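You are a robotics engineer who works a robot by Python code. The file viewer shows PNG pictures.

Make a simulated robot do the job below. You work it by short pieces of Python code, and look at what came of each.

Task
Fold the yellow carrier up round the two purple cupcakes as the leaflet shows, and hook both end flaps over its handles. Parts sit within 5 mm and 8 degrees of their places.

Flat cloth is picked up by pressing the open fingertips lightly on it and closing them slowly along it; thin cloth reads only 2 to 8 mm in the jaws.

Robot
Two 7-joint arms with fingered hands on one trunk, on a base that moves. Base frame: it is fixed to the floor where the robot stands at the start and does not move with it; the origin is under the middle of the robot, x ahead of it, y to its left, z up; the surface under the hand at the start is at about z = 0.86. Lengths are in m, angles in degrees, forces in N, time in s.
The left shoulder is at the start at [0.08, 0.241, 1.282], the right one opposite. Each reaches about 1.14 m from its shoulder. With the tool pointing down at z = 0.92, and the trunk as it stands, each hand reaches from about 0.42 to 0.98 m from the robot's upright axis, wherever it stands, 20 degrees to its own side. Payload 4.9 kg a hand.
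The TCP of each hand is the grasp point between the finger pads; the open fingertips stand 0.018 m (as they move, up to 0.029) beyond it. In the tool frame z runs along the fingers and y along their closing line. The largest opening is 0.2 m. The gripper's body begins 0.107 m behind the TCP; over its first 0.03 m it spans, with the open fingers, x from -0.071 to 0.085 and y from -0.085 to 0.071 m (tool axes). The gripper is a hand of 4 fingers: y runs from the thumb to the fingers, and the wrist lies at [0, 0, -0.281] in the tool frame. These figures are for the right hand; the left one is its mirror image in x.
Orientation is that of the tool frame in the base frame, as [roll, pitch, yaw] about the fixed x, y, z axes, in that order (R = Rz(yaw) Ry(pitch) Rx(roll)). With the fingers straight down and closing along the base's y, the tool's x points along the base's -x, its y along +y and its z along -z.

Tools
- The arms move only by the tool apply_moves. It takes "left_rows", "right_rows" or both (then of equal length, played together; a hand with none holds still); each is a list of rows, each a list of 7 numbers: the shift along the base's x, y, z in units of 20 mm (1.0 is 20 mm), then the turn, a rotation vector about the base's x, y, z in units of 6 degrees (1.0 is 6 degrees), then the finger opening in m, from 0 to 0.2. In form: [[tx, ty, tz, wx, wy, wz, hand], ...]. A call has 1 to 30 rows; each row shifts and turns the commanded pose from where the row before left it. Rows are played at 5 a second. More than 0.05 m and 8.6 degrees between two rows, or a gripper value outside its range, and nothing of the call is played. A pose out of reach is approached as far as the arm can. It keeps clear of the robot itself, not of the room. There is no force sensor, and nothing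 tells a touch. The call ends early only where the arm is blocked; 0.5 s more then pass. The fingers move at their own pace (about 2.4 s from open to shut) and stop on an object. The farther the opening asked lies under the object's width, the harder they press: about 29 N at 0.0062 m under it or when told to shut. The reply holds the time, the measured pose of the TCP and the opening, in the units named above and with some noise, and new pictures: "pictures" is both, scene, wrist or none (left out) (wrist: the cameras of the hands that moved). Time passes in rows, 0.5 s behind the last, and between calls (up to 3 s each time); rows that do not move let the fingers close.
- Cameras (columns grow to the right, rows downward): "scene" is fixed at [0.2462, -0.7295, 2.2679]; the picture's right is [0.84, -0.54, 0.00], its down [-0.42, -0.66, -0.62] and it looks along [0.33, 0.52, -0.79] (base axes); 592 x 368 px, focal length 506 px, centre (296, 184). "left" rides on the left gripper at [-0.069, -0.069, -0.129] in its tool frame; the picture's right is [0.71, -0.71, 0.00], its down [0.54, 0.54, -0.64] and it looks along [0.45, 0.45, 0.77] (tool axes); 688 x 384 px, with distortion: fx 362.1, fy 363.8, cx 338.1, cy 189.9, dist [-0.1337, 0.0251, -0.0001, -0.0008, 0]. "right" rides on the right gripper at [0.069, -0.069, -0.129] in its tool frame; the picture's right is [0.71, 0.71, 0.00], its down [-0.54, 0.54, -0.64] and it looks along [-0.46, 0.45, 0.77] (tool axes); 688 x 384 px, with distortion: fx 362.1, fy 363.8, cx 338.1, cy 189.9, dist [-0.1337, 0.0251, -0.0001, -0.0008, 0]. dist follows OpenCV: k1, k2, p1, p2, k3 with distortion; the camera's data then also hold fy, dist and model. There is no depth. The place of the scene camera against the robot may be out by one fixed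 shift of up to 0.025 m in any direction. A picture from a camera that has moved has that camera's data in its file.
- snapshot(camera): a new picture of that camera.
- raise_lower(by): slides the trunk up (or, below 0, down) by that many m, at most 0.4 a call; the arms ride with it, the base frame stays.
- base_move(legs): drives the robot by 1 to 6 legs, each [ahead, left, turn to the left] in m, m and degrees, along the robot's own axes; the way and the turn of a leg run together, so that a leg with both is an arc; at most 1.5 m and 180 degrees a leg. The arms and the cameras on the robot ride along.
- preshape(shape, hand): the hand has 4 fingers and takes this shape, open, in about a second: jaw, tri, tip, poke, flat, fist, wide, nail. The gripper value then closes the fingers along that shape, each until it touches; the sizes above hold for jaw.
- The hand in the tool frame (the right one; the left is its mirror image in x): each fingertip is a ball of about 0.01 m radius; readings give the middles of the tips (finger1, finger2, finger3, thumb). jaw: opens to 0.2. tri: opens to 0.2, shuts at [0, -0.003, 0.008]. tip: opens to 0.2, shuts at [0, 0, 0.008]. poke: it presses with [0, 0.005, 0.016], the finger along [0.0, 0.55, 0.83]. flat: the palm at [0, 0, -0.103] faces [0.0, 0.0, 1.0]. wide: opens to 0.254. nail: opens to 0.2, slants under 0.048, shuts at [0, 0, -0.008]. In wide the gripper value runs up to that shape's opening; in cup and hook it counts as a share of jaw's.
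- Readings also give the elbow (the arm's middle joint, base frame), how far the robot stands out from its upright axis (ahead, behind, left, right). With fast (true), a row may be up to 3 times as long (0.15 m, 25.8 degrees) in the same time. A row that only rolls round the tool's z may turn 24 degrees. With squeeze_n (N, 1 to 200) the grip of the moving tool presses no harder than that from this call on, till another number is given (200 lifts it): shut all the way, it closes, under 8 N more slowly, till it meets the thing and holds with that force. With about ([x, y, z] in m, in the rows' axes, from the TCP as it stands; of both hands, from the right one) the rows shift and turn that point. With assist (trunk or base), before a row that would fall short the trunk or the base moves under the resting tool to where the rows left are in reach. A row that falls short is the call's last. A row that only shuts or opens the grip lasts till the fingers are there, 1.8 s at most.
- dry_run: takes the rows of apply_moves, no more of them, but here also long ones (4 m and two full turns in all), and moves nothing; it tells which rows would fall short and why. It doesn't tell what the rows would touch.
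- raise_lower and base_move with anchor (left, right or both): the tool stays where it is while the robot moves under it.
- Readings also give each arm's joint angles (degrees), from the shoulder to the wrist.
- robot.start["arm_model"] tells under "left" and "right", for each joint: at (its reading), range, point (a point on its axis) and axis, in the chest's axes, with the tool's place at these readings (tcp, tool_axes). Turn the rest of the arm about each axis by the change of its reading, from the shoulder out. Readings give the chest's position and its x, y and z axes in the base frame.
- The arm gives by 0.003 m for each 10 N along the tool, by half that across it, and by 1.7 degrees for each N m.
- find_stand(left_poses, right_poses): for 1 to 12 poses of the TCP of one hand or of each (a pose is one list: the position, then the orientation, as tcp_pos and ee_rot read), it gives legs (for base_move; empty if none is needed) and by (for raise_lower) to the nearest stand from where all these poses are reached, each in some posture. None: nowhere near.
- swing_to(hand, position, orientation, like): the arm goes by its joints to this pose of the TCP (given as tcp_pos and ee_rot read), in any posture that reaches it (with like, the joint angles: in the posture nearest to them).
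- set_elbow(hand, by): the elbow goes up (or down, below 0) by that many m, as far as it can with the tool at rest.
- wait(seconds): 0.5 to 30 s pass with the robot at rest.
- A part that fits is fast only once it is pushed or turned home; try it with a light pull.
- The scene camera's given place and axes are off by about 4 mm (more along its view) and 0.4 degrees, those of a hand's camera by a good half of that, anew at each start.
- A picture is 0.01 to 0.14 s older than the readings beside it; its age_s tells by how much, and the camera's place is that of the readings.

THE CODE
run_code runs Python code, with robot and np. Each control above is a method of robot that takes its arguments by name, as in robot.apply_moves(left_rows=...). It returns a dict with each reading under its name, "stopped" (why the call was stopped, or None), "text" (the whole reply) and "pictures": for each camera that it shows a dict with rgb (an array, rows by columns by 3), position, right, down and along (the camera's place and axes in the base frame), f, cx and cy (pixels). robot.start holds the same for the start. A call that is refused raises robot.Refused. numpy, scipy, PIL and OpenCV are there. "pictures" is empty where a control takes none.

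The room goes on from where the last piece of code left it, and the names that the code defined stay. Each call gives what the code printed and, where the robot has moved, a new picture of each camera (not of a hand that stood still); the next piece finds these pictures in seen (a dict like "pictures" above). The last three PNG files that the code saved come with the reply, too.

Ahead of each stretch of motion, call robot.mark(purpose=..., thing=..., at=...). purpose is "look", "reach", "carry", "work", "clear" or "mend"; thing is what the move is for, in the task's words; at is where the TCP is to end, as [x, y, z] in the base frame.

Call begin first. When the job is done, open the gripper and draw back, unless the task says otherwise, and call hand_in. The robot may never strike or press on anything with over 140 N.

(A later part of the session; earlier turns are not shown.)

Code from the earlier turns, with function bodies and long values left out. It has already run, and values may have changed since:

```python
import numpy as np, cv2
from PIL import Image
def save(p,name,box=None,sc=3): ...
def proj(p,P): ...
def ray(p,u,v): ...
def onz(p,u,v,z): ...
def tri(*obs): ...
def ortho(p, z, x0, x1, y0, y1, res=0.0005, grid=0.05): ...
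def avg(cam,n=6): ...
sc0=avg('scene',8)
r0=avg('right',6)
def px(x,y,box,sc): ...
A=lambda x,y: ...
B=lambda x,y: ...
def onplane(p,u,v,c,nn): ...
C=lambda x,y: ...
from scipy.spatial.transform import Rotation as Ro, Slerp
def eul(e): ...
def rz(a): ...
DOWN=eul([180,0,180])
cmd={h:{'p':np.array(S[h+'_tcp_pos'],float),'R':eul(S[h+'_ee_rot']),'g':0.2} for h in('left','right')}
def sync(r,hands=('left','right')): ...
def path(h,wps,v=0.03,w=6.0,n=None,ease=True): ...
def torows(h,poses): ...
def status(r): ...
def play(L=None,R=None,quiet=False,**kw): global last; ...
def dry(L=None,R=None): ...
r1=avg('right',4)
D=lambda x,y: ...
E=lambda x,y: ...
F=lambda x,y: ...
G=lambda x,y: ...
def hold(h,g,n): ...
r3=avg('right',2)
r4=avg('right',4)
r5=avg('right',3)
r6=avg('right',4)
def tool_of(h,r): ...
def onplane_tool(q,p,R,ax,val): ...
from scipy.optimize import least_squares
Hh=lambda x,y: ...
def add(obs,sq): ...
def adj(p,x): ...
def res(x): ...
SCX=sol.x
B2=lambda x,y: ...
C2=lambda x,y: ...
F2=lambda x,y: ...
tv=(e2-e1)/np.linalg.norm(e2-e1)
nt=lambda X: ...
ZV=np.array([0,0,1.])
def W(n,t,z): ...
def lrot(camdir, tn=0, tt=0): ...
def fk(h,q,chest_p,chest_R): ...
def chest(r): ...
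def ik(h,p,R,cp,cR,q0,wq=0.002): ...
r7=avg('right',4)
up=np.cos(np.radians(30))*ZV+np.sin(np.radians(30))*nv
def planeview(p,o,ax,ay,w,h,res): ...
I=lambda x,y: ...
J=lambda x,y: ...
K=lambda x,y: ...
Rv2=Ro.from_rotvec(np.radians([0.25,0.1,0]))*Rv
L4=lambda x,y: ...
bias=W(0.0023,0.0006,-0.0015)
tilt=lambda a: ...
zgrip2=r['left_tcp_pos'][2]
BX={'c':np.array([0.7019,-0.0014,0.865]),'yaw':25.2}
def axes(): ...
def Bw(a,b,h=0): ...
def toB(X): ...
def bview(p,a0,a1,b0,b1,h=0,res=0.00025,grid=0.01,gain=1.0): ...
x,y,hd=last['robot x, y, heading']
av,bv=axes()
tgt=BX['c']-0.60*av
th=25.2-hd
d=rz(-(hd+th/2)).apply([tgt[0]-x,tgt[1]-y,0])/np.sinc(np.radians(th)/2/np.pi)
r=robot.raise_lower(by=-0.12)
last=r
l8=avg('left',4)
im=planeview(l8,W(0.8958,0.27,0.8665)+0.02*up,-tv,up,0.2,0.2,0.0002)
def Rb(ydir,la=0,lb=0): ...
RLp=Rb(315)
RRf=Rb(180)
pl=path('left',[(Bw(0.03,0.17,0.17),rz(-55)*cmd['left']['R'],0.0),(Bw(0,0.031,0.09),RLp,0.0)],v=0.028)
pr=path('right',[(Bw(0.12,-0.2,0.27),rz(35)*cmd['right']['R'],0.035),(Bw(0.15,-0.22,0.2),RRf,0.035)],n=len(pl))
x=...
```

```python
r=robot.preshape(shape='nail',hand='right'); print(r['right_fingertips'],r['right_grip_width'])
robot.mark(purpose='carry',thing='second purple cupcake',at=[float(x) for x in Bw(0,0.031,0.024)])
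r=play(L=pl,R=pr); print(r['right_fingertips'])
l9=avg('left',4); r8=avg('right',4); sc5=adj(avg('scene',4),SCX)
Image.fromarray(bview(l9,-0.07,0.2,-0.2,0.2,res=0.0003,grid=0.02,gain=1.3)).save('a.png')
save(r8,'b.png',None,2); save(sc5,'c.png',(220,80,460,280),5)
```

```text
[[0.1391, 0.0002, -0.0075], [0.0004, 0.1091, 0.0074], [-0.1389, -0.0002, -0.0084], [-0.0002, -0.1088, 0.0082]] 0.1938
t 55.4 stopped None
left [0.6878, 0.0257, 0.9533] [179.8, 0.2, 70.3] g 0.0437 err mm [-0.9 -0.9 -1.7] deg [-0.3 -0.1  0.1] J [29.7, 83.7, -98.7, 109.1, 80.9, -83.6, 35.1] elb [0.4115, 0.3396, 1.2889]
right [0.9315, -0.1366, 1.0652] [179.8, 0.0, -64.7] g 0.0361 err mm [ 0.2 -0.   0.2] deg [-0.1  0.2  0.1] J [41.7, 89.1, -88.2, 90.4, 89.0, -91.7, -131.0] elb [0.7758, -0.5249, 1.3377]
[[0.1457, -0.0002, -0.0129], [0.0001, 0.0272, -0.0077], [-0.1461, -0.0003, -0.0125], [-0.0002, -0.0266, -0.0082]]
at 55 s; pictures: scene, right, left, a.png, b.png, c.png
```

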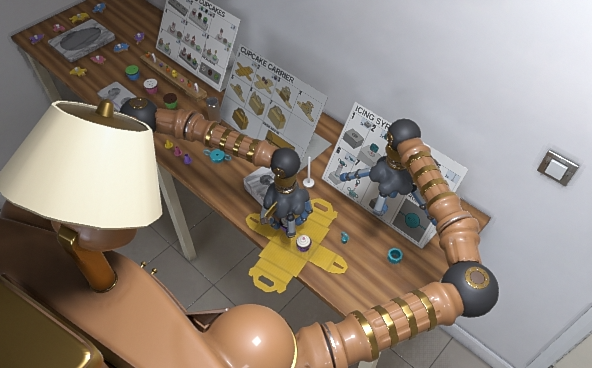

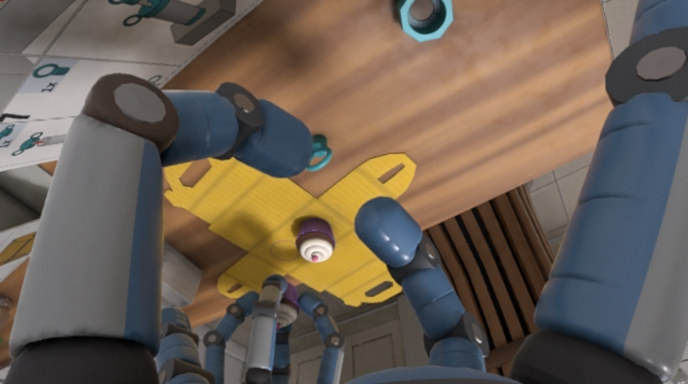

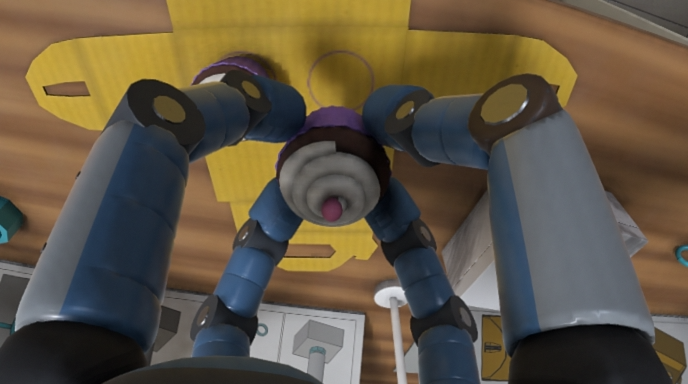

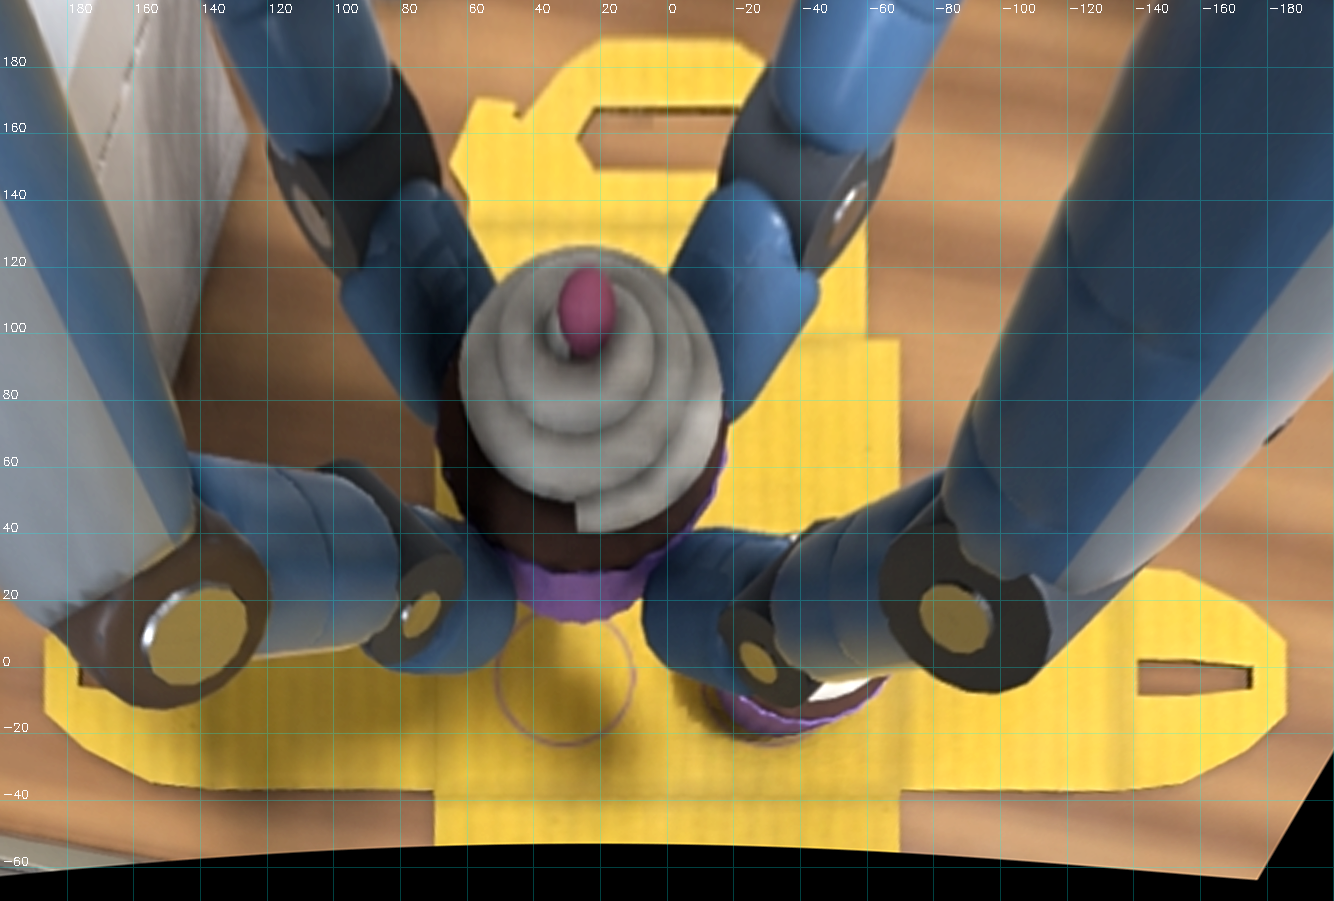

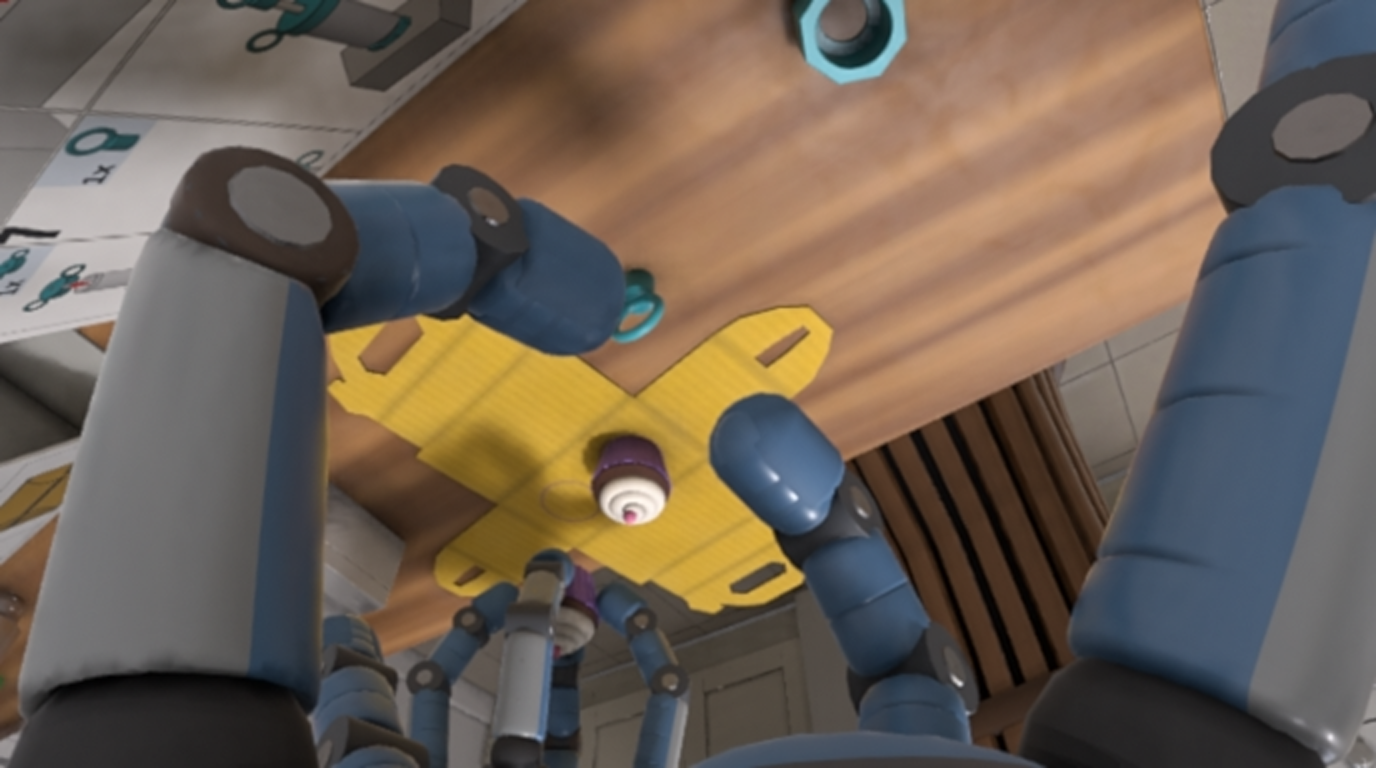

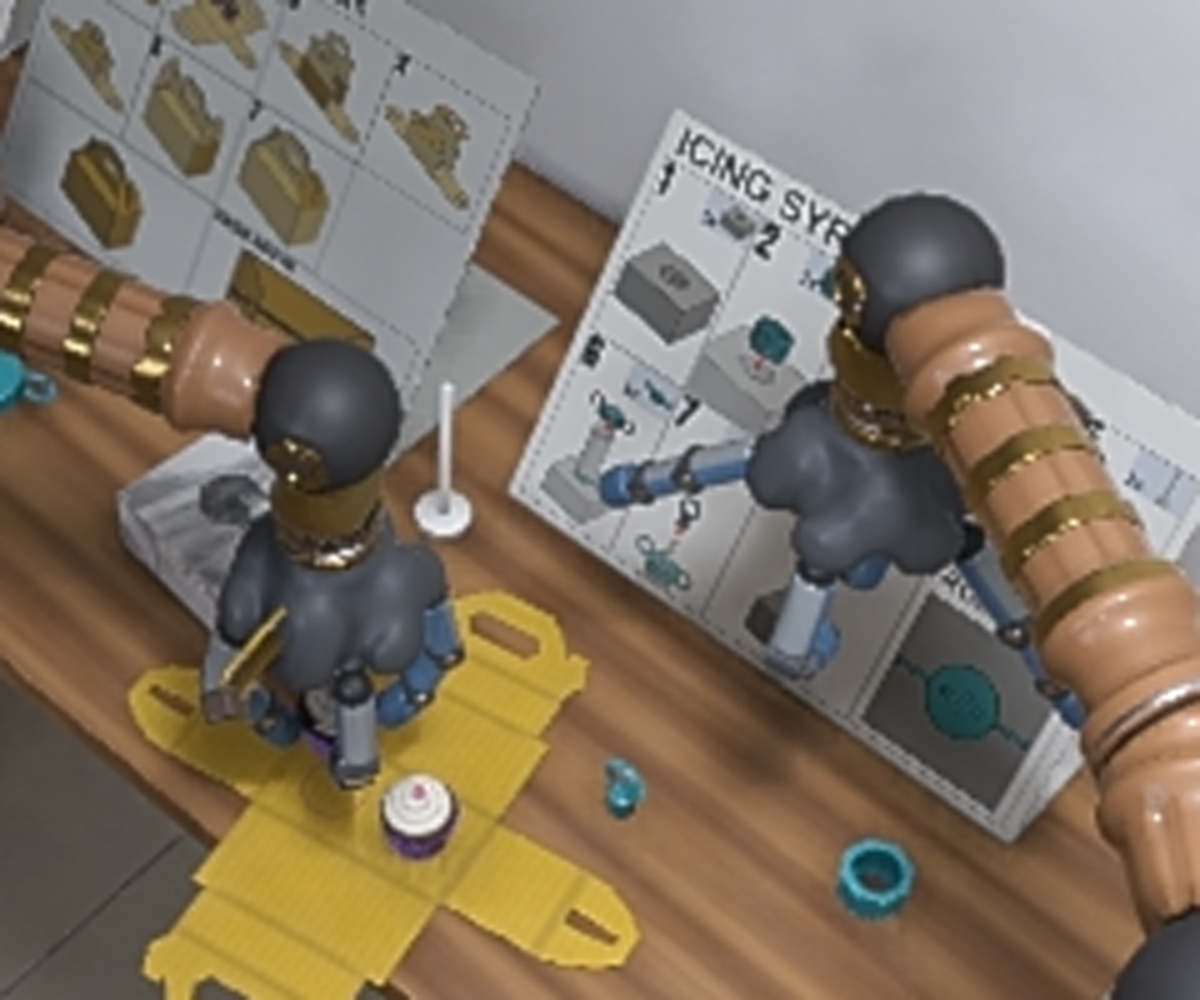

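```python
def meas(h): return np.array(last[h+'_tcp_pos'])
def offs(h): return cmd[h]['p']-meas(h)
print(toB(meas('left')),offs('left'))
o=offs('left')*[1,1,0.3]
tg=Bw(-0.001,0.031,0); tg[2]=zgrip2+0.0012
pl=path('left',[(tg+o,None,0.0)],v=0.018)
r=play(L=pl); print(toB(meas('left')),r['left_fingertips'])
l10=avg('left',3); save(l10,'a.png',None,2)
r9=avg('right',6); save(r9,'b.png',(215,85,445,285),6)
```

```text
[-0.00121944  0.0305243   0.0883    ] [0.00090084 0.00094964 0.0017    ]
t 57.1 stopped None
left [0.6886, 0.027, 0.8884] [179.8, 0.2, 70.3] g 0.0431 err mm [-0.1 -0.2 -0.2] deg [-0.3 -0.1  0.1] J [29.3, 79.6, -102.9, 106.5, 75.9, -80.5, 34.3] elb [0.4114, 0.3296, 1.247]
right [0.9321, -0.1361, 1.0661] [179.9, 0.0, -64.7] g 0.0361 err mm [0.8 0.5 1.1] deg [-0.   0.1  0.1] J [41.7, 89.5, -87.8, 90.5, 89.4, -92.1, -130.9] elb [0.7773, -0.5212, 1.3352]
[5.79320827e-05 3.13599529e-02 2.34000000e-02] [[-0.0293, 0.0001, 0.0079], [0.0003, 0.03, 0.0079], [0.0299, 0.0005, 0.0079], [-0.0001, -0.0305, 0.0078]]
at 57 s; pictures: scene, left, a.png, b.png
```

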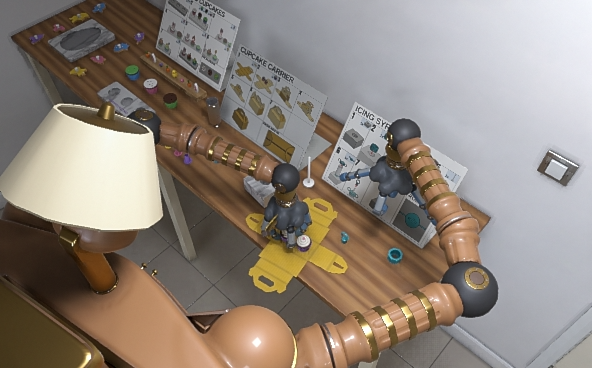

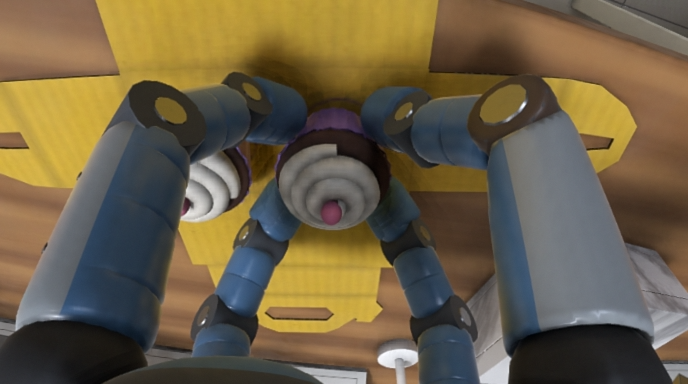

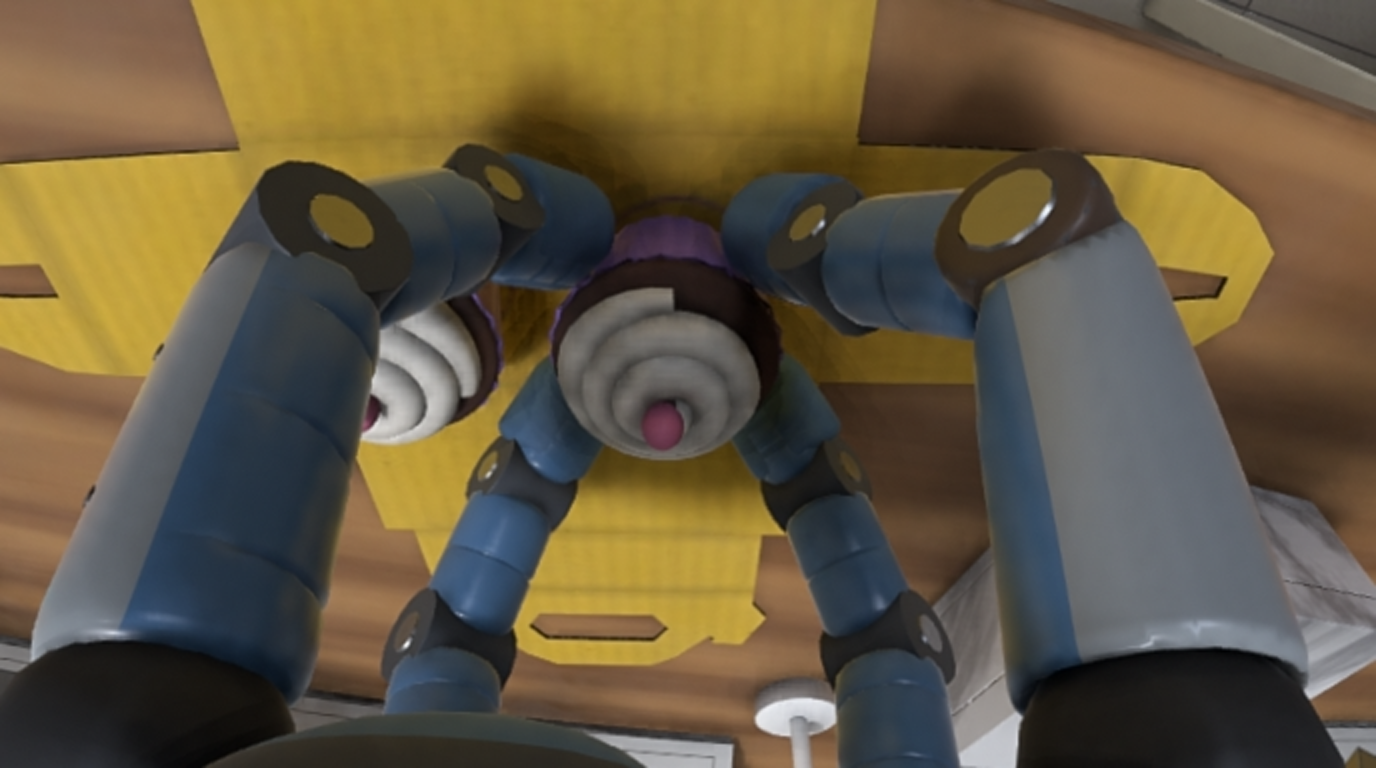

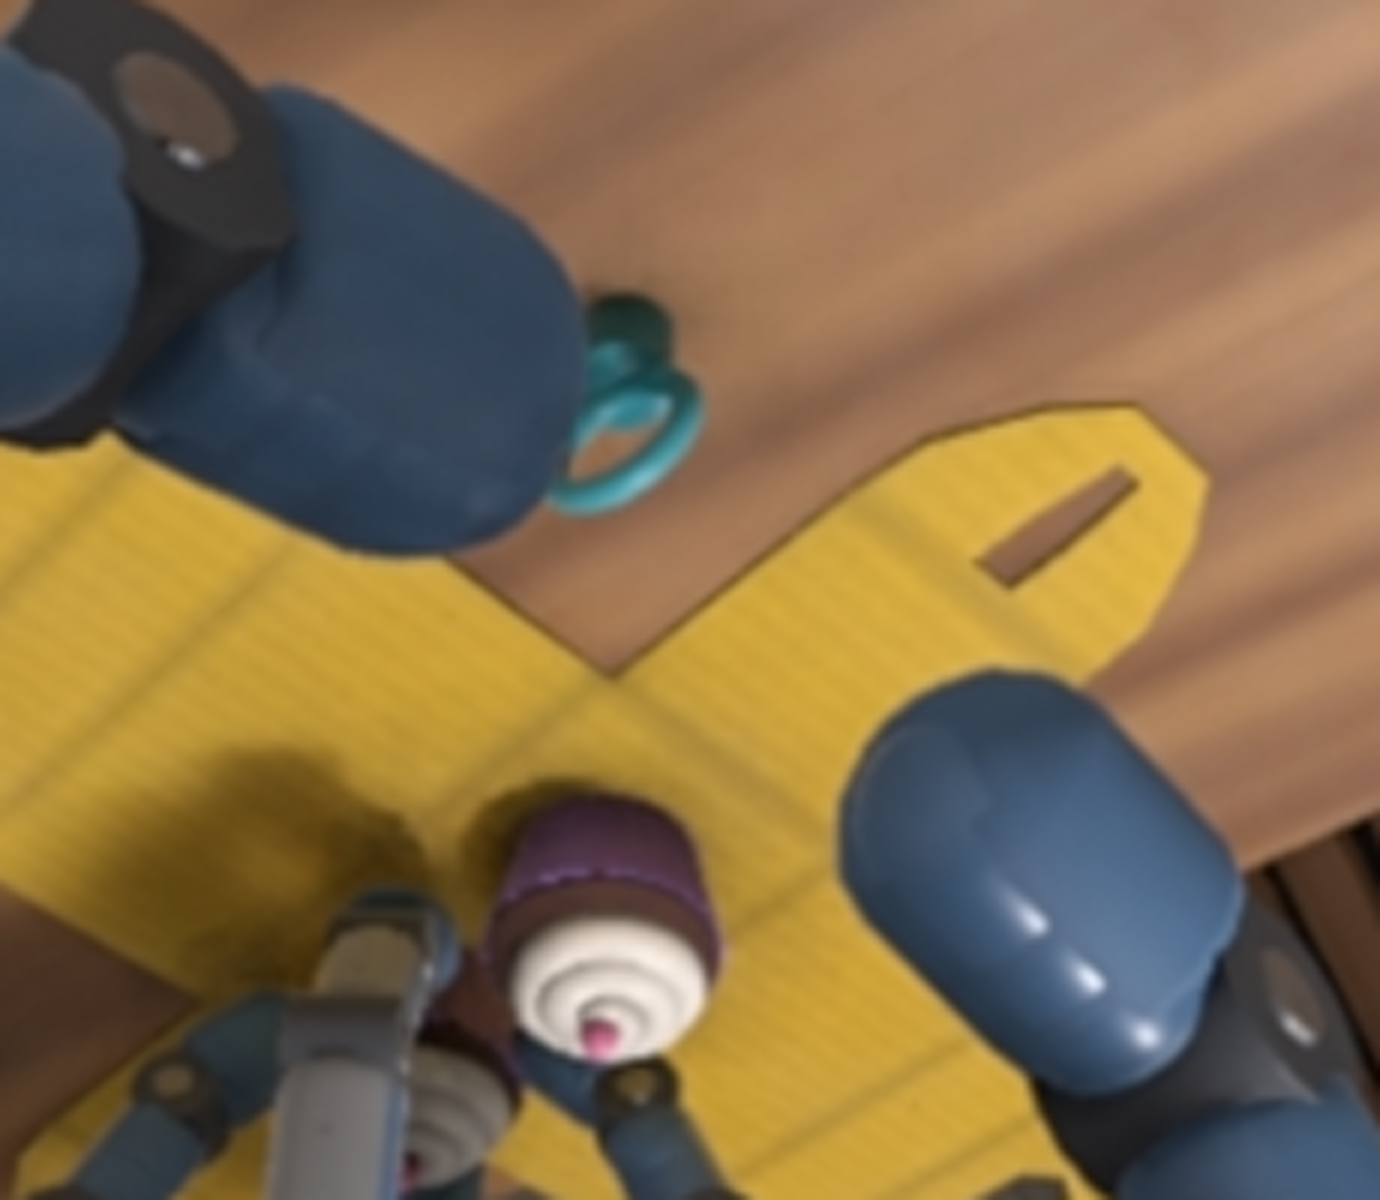

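```python
av,bv=axes()
pl=path('left',[(cmd['left']['p']-0.0018*av+[0,0,0.0003],None,0.0)],n=1)
r=play(L=pl,quiet=True)
robot.mark(purpose='clear',thing='second purple cupcake',at=[float(x) for x in Bw(0,0.031,0.09)])
r=play(L=hold('left',0.067,1),quiet=True)
robot.mark(purpose='reach',thing='carrier: left hand on the left flap, right hand over the far handle',at=[float(x) for x in Bw(0.183,-0.012,0.06)])
RLh=Rb(315,0,40)
pl=path('left',[(Bw(-0.001,0.033,0.085),None,0.067),(Bw(0,0.11,0.10),Rb(315,0,20),0.04),(Bw(0,0.158,0.05),RLh,0.025)],v=0.022)
RRn=Rb(174)
pr=path('right',[(Bw(0.165,-0.12,0.19),Rb(177),0.035),(Bw(0.183,-0.012,0.165),RRn,0.035),(Bw(0.183,-0.012,0.16),RRn,0.035)],n=len(pl))
for a,b in list(zip(pl,pr))[::2]: print((toB(a[0])*1000).round(),(toB(b[0]+b[1].apply([-0.146,0,-0.0125]))*1000).round(),(toB(b[0]+b[1].apply([0.146,0,-0.0125]))*1000).round())
print('rod',toB([0.871,0.1763,1.004]))
dry(L=pl,R=pr)
```

```text
[-2. 31. 33.] [151. -67. 212.] [ 150. -359.  212.]
[-1. 32. 75.] [160. -30. 209.] [ 153. -321.  209.]
[-1. 47. 92.] [170.  13. 204.] [ 156. -279.  204.]
[ -0.  98. 100.] [180.  60. 199.] [ 161. -232.  199.]
[  0. 132.  90.] [192. 111. 191.] [ 167. -180.  191.]
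[  0. 155.  57.] [198. 133. 178.] [ 168. -157.  178.]
rod [0.22866723 0.08878849 0.139     ]
every row is in reach
left fingertips at the last pose, as now bent (base frame): [[0.619, 0.102, 0.927], [0.674, 0.128, 0.927], [0.654, 0.17, 0.888], [0.599, 0.144, 0.888]]
right fingertips at the last pose, as now bent (base frame): [[0.922, -0.072, 1.038], [0.848, 0.057, 1.033], [0.826, 0.204, 1.038], [0.899, 0.075, 1.033]]
at 59 s; pictures: scene, left
```

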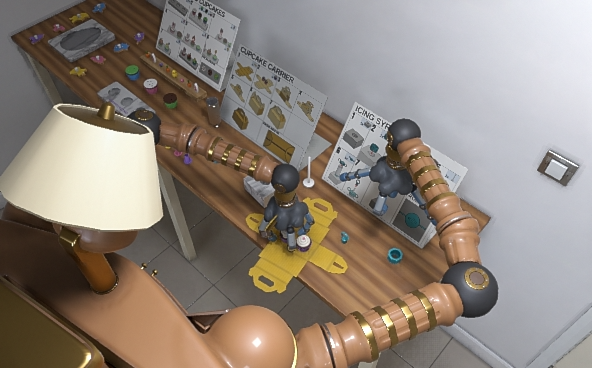

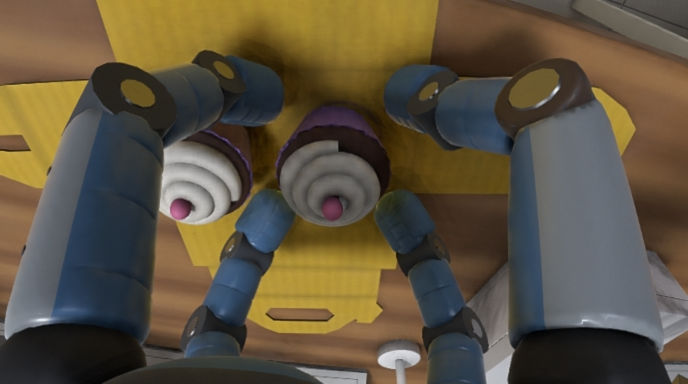

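```python
pl=path('left',[(Bw(-0.001,0.033,0.085),None,0.067),(Bw(0,0.11,0.10),Rb(315,0,20),0.04),(Bw(0,0.158,0.05),RLh,0.025)],n=16)
pr=path('right',[(Bw(0.165,-0.11,0.185),Rb(177),0.035),(Bw(0.181,-0.02,0.14),RRn,0.035),(Bw(0.183,-0.012,0.05),RRn,0.035)],n=16)
r=play(L=pl,R=pr); print(r['left_fingertips'],r['right_fingertips'])
l11=avg('left',4); r10=avg('right',4); sc6=adj(avg('scene',4),SCX)
Image.fromarray(bview(r10,-0.1,0.22,-0.2,0.2,res=0.0003,grid=0.02,gain=1.2)).save('a.png')
save(l11,'b.png',None,2); save(sc6,'c.png',(200,100,420,300),5)
```

```text
t 63.4 stopped None
left [0.6344, 0.1392, 0.9138] [149.5, 27.2, 62.5] g 0.025 err mm [-0.2 -2.4 -1.2] deg [-0.1  0.2 -0.2] J [66.8, 63.2, -98.1, 108.7, 93.3, -65.3, -8.7] elb [0.1514, 0.3927, 1.1411]
right [0.8739, 0.0658, 0.9134] [180.0, 0.2, -70.6] g 0.0361 err mm [ 1.3  0.1 -1.6] deg [0.2 0.1 0.2] J [17.3, 78.7, -94.0, 71.1, 80.5, -82.1, -119.0] elb [0.7639, -0.3341, 1.2584]
[[-0.0216, 0.0002, 0.0085], [0.0002, 0.0218, 0.0077], [0.0231, -0.0001, 0.0083], [0.0006, -0.0226, 0.0084]] [[0.1457, -0.0002, -0.0129], [0.0001, 0.0272, -0.0077], [-0.1461, -0.0003, -0.0125], [-0.0002, -0.0266, -0.0082]]
at 63 s; pictures: scene, right, left, a.png, b.png, c.png
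```

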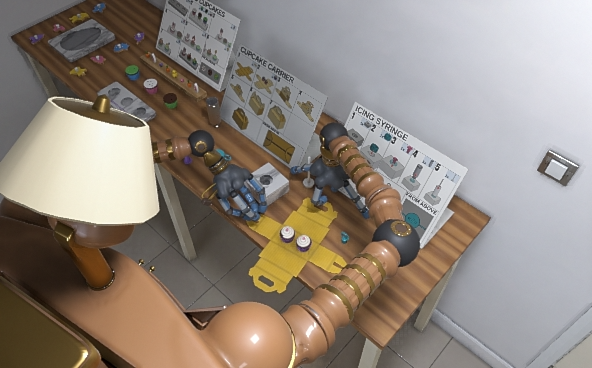

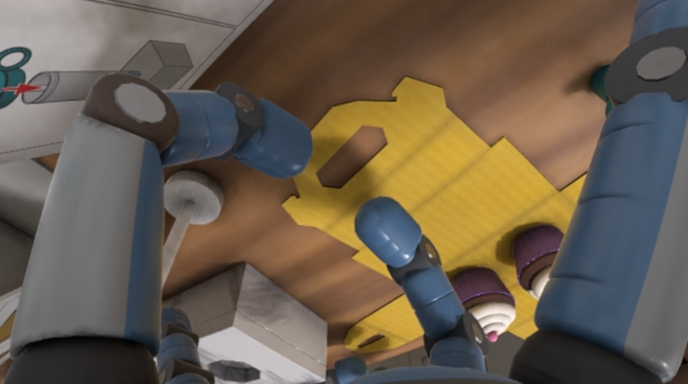

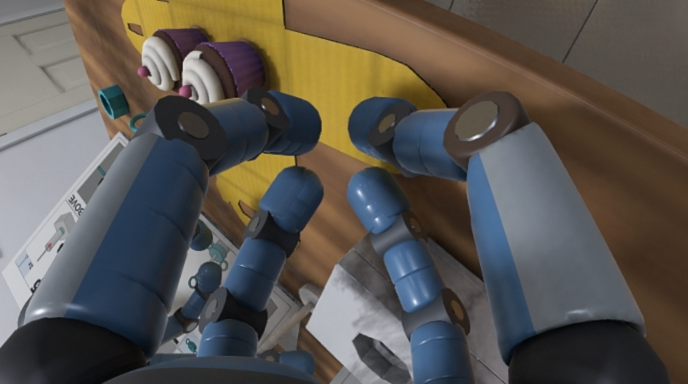

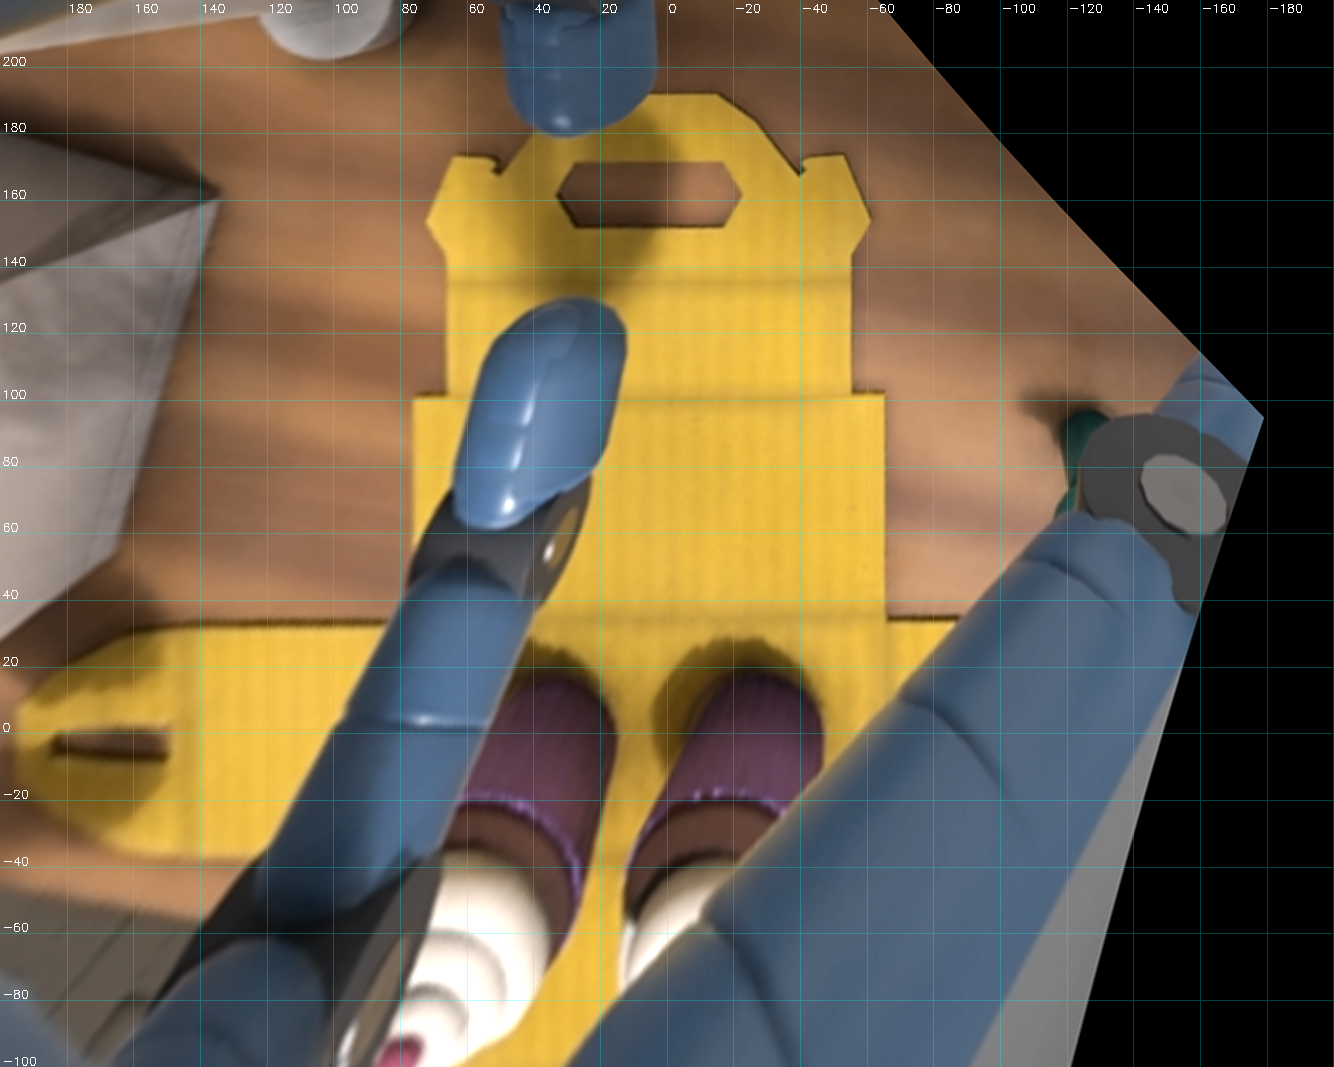

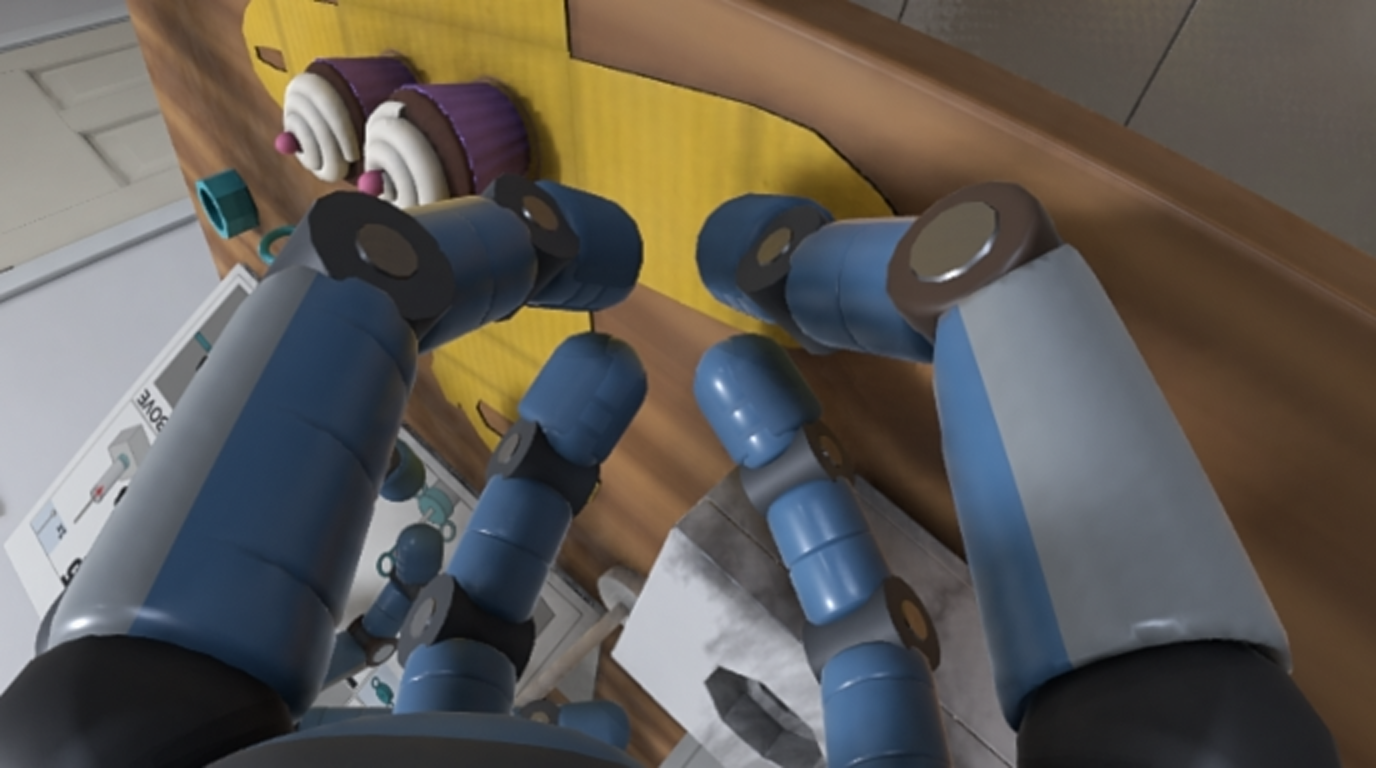

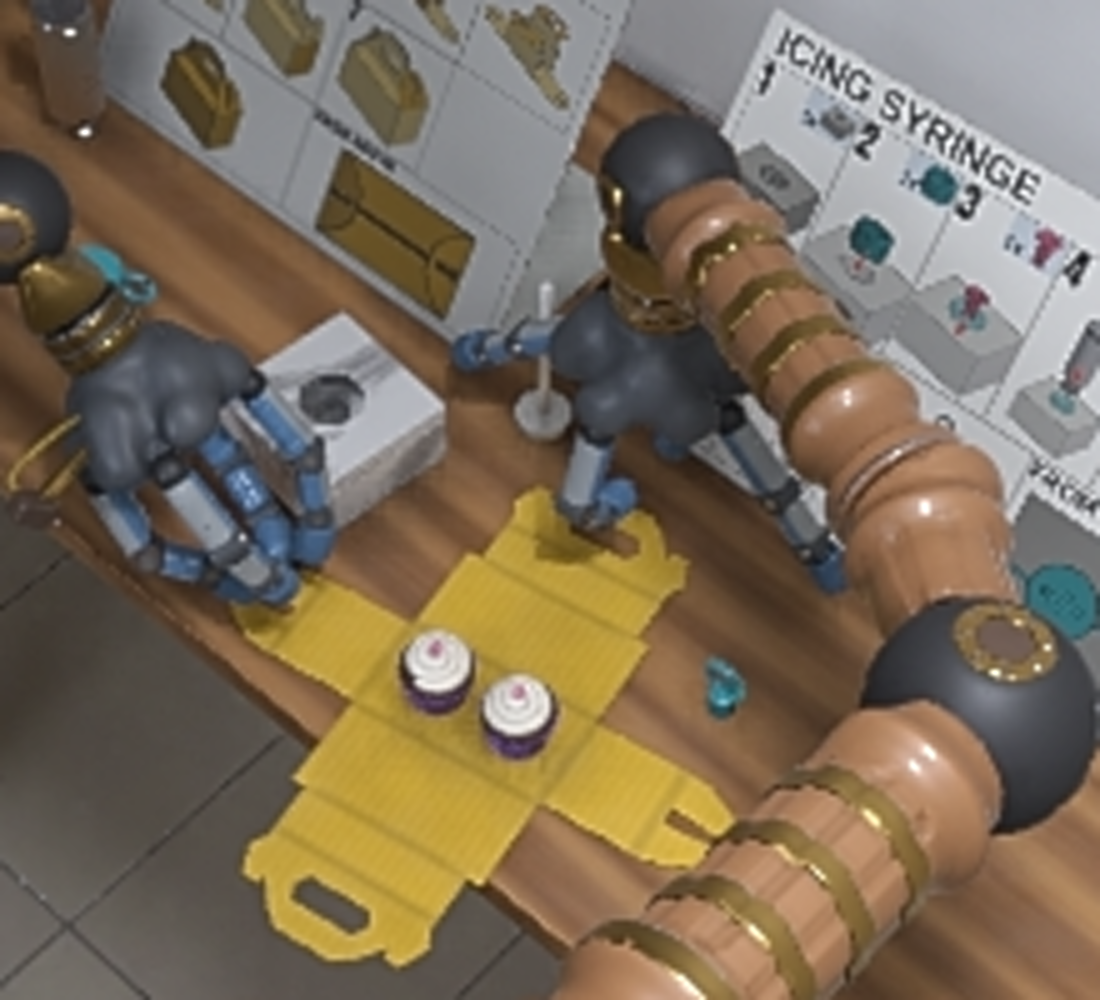

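```python
from scipy.ndimage import map_coordinates, gaussian_filter
def yel(p):
    a=p['rgb'].astype(float); return gaussian_filter((a[...,1]-a[...,2])/(a.sum(-1)/3+12),0.5)
def camadj(p,x):
    # x: shift (cam axes) and rotation (cam axes)
    M=np.c_[p['right'],p['down'],p['along']]; u,_,vt=np.linalg.svd(M); M=u@vt
    q=dict(p); q['position']=np.array(p['position'])+M@x[:3]; M2=M@Ro.from_rotvec(x[3:]).as_matrix()
    q['right'],q['down'],q['along']=M2.T; return q
V0=np.array([(34.5,70),(102,70),(102,60),(143.5,60),(153.5,66),(173.5,58),(173.5,45.5),(168,45),(184.5,31),(192.5,21),  # 0-9
 (152.5,21),(162,27),(171.5,21), # 10-12
 (34.5,137),(32,155),(21.5,175),(11,187), #13-16
 (5.5,142),(5.5,157),(3.5,177)],float) #17-19
def edges(V):
    Eg=[(V[i],V[i+1]) for i in range(9) if i!=6]+[(V[9],V[9]*[1,0])]
    Eg+=[(V[11],V[10])[::-1],(V[11],V[12]),(V[12],V[12]*[1,0]),(V[10],V[10]*[1,0])]
    Eg+=[(V[0],V[13]),(V[13],V[14]),(V[14],V[15]),(V[15],V[16]),(V[16],V[16]*[0,1]),(V[17],V[18]),(V[18],V[19])]
    return Eg
def samples(V):
    P=[];Tn=[]
    for (A_,B_),(A0,B0) in zip(edges(V),edges(V0)):
        n=max(1,int(np.linalg.norm(B0-A0)/6)); s=(np.arange(n)+0.5)/n; s=0.5+(s-0.5)*0.85
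        for sa in(1,-1):
            for sb in(1,-1):
                P.append((A_+s[:,None]*(B_-A_))*[sa,sb]); Tn.append(np.tile((B_-A_)*[sa,sb]/np.linalg.norm(B_-A_),(n,1)))
    return np.concatenate(P)/1000,np.concatenate(Tn)
def b2w(P,pose):
    c,s=np.cos(pose[3]),np.sin(pose[3]); return np.c_[pose[0]+c*P[:,0]-s*P[:,1],pose[1]+s*P[:,0]+c*P[:,1],np.full(len(P),pose[2])]
ims=[('right',q) for q in(r0,r1,r3,r4,r5,r6,r9,r10,r7)]+[('left',q) for q in(l9,l10,l11)]
YL=[yel(q) for _,q in ims]
def findedges(Y,uv,nr,rad,thr=0.5):
    ss=np.arange(-rad,rad+0.01,0.25); pts=uv[:,None]+ss[None,:,None]*nr[:,None]
    v=map_coordinates(Y,[pts[...,1],pts[...,0]],order=1,cval=np.nan)
    idx=[];tg=[]
    for i in range(len(uv)):
        w=v[i]
        if np.isnan(w).any(): continue
        lo,hi=min(w[0],w[-1]),max(w[0],w[-1])
        if hi<0.68 or hi-lo<0.25 or lo<-0.02: continue
        m=(hi+lo)/2; k=np.nonzero(np.diff(np.sign(w-m)))[0]
        if len(k)!=1: continue
        k=k[0]; idx.append(i); tg.append(uv[i]+nr[i]*(ss[k]+0.25*(m-w[k])/(w[k+1]-w[k])))
    return np.array(idx,int),np.array(tg).reshape(-1,2)
N=len(ims)
def unpack(x): return {'right':x[:6],'left':x[6:12]},x[12:16],V0+x[16:56].reshape(20,2)*1000,x[56:].reshape(N,6)
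x=np.r_[np.zeros(12),0.7019,-0.0014,0.865,np.radians(25.2),np.zeros(40),np.zeros(6*N)]
for it,rad in enumerate([12,7,4,3]):
    cm,pose,V,per=unpack(x); P,Tn=samples(V); obs=[]
    for j,(h,q) in enumerate(ims):
        qq=camadj(q,cm[h]+per[j]); uv=proj(qq,b2w(P,pose)); t=proj(qq,b2w(P+Tn*0.001,pose))-uv
        t/=np.linalg.norm(t,axis=1,keepdims=True)+1e-9; nr=np.c_[-t[:,1],t[:,0]]
        idx,tg=findedges(YL[j],uv,nr,rad); obs.append((idx,tg,nr[idx]))
    def f(x):
        cm,pose,V,per=unpack(x); Pw=b2w(samples(V)[0],pose); out=[]
        for j,(h,q) in enumerate(ims):
            idx,tg,nr=obs[j]
            if len(idx): out.append(((proj(camadj(q,cm[h]+per[j]),Pw[idx])-tg)*nr).sum(1)/0.6)
        return np.r_[np.concatenate(out),x[:12]/np.tile([0.002]*3+[0.004]*3,2),x[16:56]/0.002,(per/([0.0003]*3+[0.001]*3)).ravel()]
    s=least_squares(f,x,loss='soft_l1',x_scale=0.001,max_nfev=12); x=s.x
    print(it,[len(o[0]) for o in obs],np.median(np.abs(f(x)[:-(52+6*N)]))*0.6)
cm,pose,V,per=unpack(x); print({k:(v*1000).round(1) for k,v in cm.items()},pose[:3],np.degrees(pose[3])); print(V.round(1).tolist()); print((per*1000).round(1))
```

```text
0 [29, 8, 5, 11, 10, 23, 18, 11, 3, 10, 12, 5] 0.14029010493616778
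1 [27, 8, 1, 9, 12, 15, 18, 4, 9, 7, 8, 3] 0.13216713962613127
2 [10, 1, 0, 2, 1, 13, 4, 1, 1, 1, 4, 3] 0.09016612355592209
3 [0, 0, 0, 0, 0, 0, 0, 0, 1, 0, 0, 0] 0.0012764452918243574
{'right': array([ 0. , -0. , -0. , -0. ,  0.1,  0. ]), 'left': array([-0., -0.,  0., -0.,  0., -0.])} [ 0.70224072 -0.00121899  0.86526304] 25.150616309439325
[[34.5, 70.0], [102.0, 70.0], [102.0, 60.0], [143.5, 60.0], [153.5, 66.0], [173.5, 58.0], [173.5, 45.5], [168.0, 45.0], [184.5, 31.0], [192.5, 21.0], [152.5, 21.0], [162.0, 27.0], [171.5, 21.0], [34.5, 137.0], [32.0, 155.0], [21.5, 175.0], [11.0, 187.0], [5.5, 142.0], [5.5, 157.0], [3.5, 177.0]]
[[-0. -0.  0.  0. -0.  0.]
 [-0.  0.  0. -0. -0. -0.]
 [-0. -0.  0.  0.  0. -0.]
 [-0.  0. -0. -0. -0.  0.]
 [ 0.  0.  0.  0.  0.  0.]
 [ 0.  0. -0. -0. -0. -0.]
 [-0.  0.  0.  0.  0.  0.]
 [ 0. -0.  0.  0.  0. -0.]
 [ 0. -0. -0.  0.  0.  0.]
 [-0.  0.  0.  0.  0.  0.]
 [ 0. -0. -0.  0.  0. -0.]
 [ 0.  0.  0. -0. -0. -0.]]
at 63 s; pictures: none, as the robot has not moved
```

```python
Image.fromarray(np.clip(np.vstack([np.hstack([YL[5],YL[7]]),np.hstack([YL[9],YL[11]])])*255,0,255).astype(np.uint8)).save('a.png')
for nm,Y,pp in[('r6',YL[5],[(400,80),(290,140),(300,90),(250,200),(440,60)]),('r10',YL[7],[(450,200),(480,110),(350,160),(340,290)]),('l9',YL[9],[(100,60),(450,60),(100,20),(420,200)])]:
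    print(nm,[round(Y[v,u],2) for u,v in pp])
```

```text
r6 [np.float64(0.69), np.float64(0.69), np.float64(0.22), np.float64(0.29), np.float64(0.69)]
r10 [np.float64(0.69), np.float64(0.18), np.float64(0.27), np.float64(0.22)]
l9 [np.float64(0.62), np.float64(0.66), np.float64(0.21), np.float64(0.26)]
at 63 s; pictures: a.png
```

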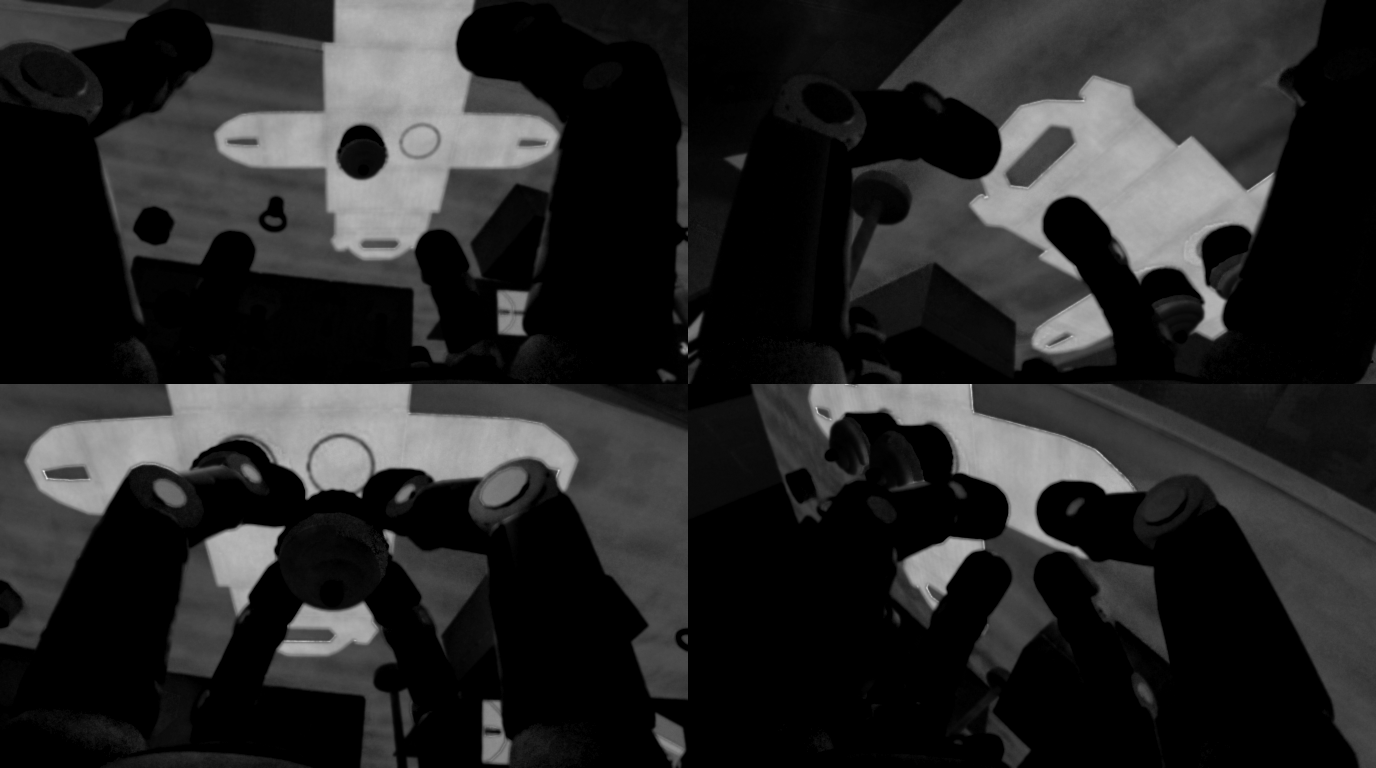

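```python
def yel2(p):
    a=p['rgb'].astype(float); return yel(p),a[...,1]-a[...,2]
def findedges(Y,uv,nr,rad):
    ss=np.arange(-rad,rad+0.01,0.25); pts=uv[:,None]+ss[None,:,None]*nr[:,None]
    v=map_coordinates(Y[0],[pts[...,1],pts[...,0]],order=1,cval=np.nan); g=map_coordinates(Y[1],[pts[...,1],pts[...,0]],order=1,cval=np.nan)
    idx=[];tg=[]
    for i in range(len(uv)):
        w=v[i]
        if np.isnan(w).any(): continue
        lo,hi=min(w[0],w[-1]),max(w[0],w[-1])
        if hi<0.52 or hi-lo<0.22 or lo<-0.02: continue
        w=g[i]; m=(w[0]+w[-1])/2; k=np.nonzero(np.diff(np.sign(w-m)))[0]
        if len(k)!=1: continue
        k=k[0]; idx.append(i); tg.append(uv[i]+nr[i]*(ss[k]+0.25*(m-w[k])/(w[k+1]-w[k]+1e-9)))
    return np.array(idx,int),np.array(tg).reshape(-1,2)
YL=[yel2(q) for _,q in ims]
x=np.r_[np.zeros(12),0.7019,-0.0014,0.865,np.radians(25.2),np.zeros(40),np.zeros(6*N)]
for it,rad in enumerate([14,8,4,3]):
    cm,pose,V,per=unpack(x); P,Tn=samples(V); obs=[]
    for j,(h,q) in enumerate(ims):
        qq=camadj(q,cm[h]+per[j]); uv=proj(qq,b2w(P,pose)); t=proj(qq,b2w(P+Tn*0.001,pose))-uv
        t/=np.linalg.norm(t,axis=1,keepdims=True)+1e-9; nr=np.c_[-t[:,1],t[:,0]]
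        idx,tg=findedges(YL[j],uv,nr,rad); obs.append((idx,tg,nr[idx]))
    s=least_squares(f,x,loss='soft_l1',x_scale=0.001,max_nfev=12); x=s.x
    print(it,[len(o[0]) for o in obs],np.median(np.abs(f(x)[:-(52+6*N)]))*0.6)
cm,pose,V,per=unpack(x); print({k:(v*1000).round(1) for k,v in cm.items()},pose[:3],np.degrees(pose[3])); print(V.round(1).tolist()); print((per*1000).round(1))
scs=[adj(sc0,SCX),sc5,sc6]
Image.fromarray(np.hstack([bview(q,-0.21,0.05,-0.1,0.1,res=0.0004,grid=0.02) for q in scs])).save('a.png')
```

```text
0 [172, 28, 33, 80, 90, 142, 71, 92, 12, 91, 89, 39] 0.14823334893237977
1 [203, 29, 36, 114, 125, 179, 89, 105, 28, 109, 114, 40] 0.10807567819037685
2 [243, 31, 35, 118, 125, 198, 137, 113, 29, 111, 119, 61] 0.08650401963666698
3 [247, 30, 35, 118, 127, 199, 139, 115, 29, 113, 118, 62] 0.07252789412868603
{'right': array([ 1.2, -3. ,  1.8,  0.8,  2.8,  4.7]), 'left': array([ 2.2, -0.8,  2.2, -4.3, -2.1, -2.1])} [6.99753394e-01 1.13185060e-04 8.62601770e-01] 25.13386048464868
[[34.2, 70.0], [102.7, 70.0], [102.7, 60.1], [144.1, 60.0], [154.7, 66.0], [174.5, 57.8], [173.4, 45.5], [167.6, 44.5], [184.6, 31.4], [192.7, 20.1], [152.6, 21.3], [162.3, 28.3], [172.6, 21.8], [34.2, 136.9], [32.1, 154.9], [22.0, 174.9], [11.0, 186.9], [5.5, 142.0], [5.4, 157.1], [3.3, 177.0]]
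[[-0.   0.3  0.1 -1.7 -0.2  0.1]
 [ 0.  -0.  -0.   0.1  0.1 -0.1]
 [-0.1  0.4  0.  -0.9  0.1  0.3]
 [ 0.2 -0.1  0.2  0.   0.3  0.1]
 [-0.2 -0.5 -1.   0.5 -0.1 -0.5]
 [-0.   0.2  0.  -0.5 -0.4 -0.4]
 [-0.1 -0.2 -0.2 -0.1 -0.3  0.1]
 [ 0.3  0.   0.3  1.6  0.6  0.8]
 [ 0.  -0.1 -0.   0.9  0.1 -0.1]
 [ 0.7 -0.2 -0.3  0.6  0.1  0.5]
 [-0.1 -0.1  0.3 -0.2 -0.3 -0.4]
 [-0.2  0.6  0.  -0.6  0.1 -0.2]]
at 63 s; pictures: a.png
```

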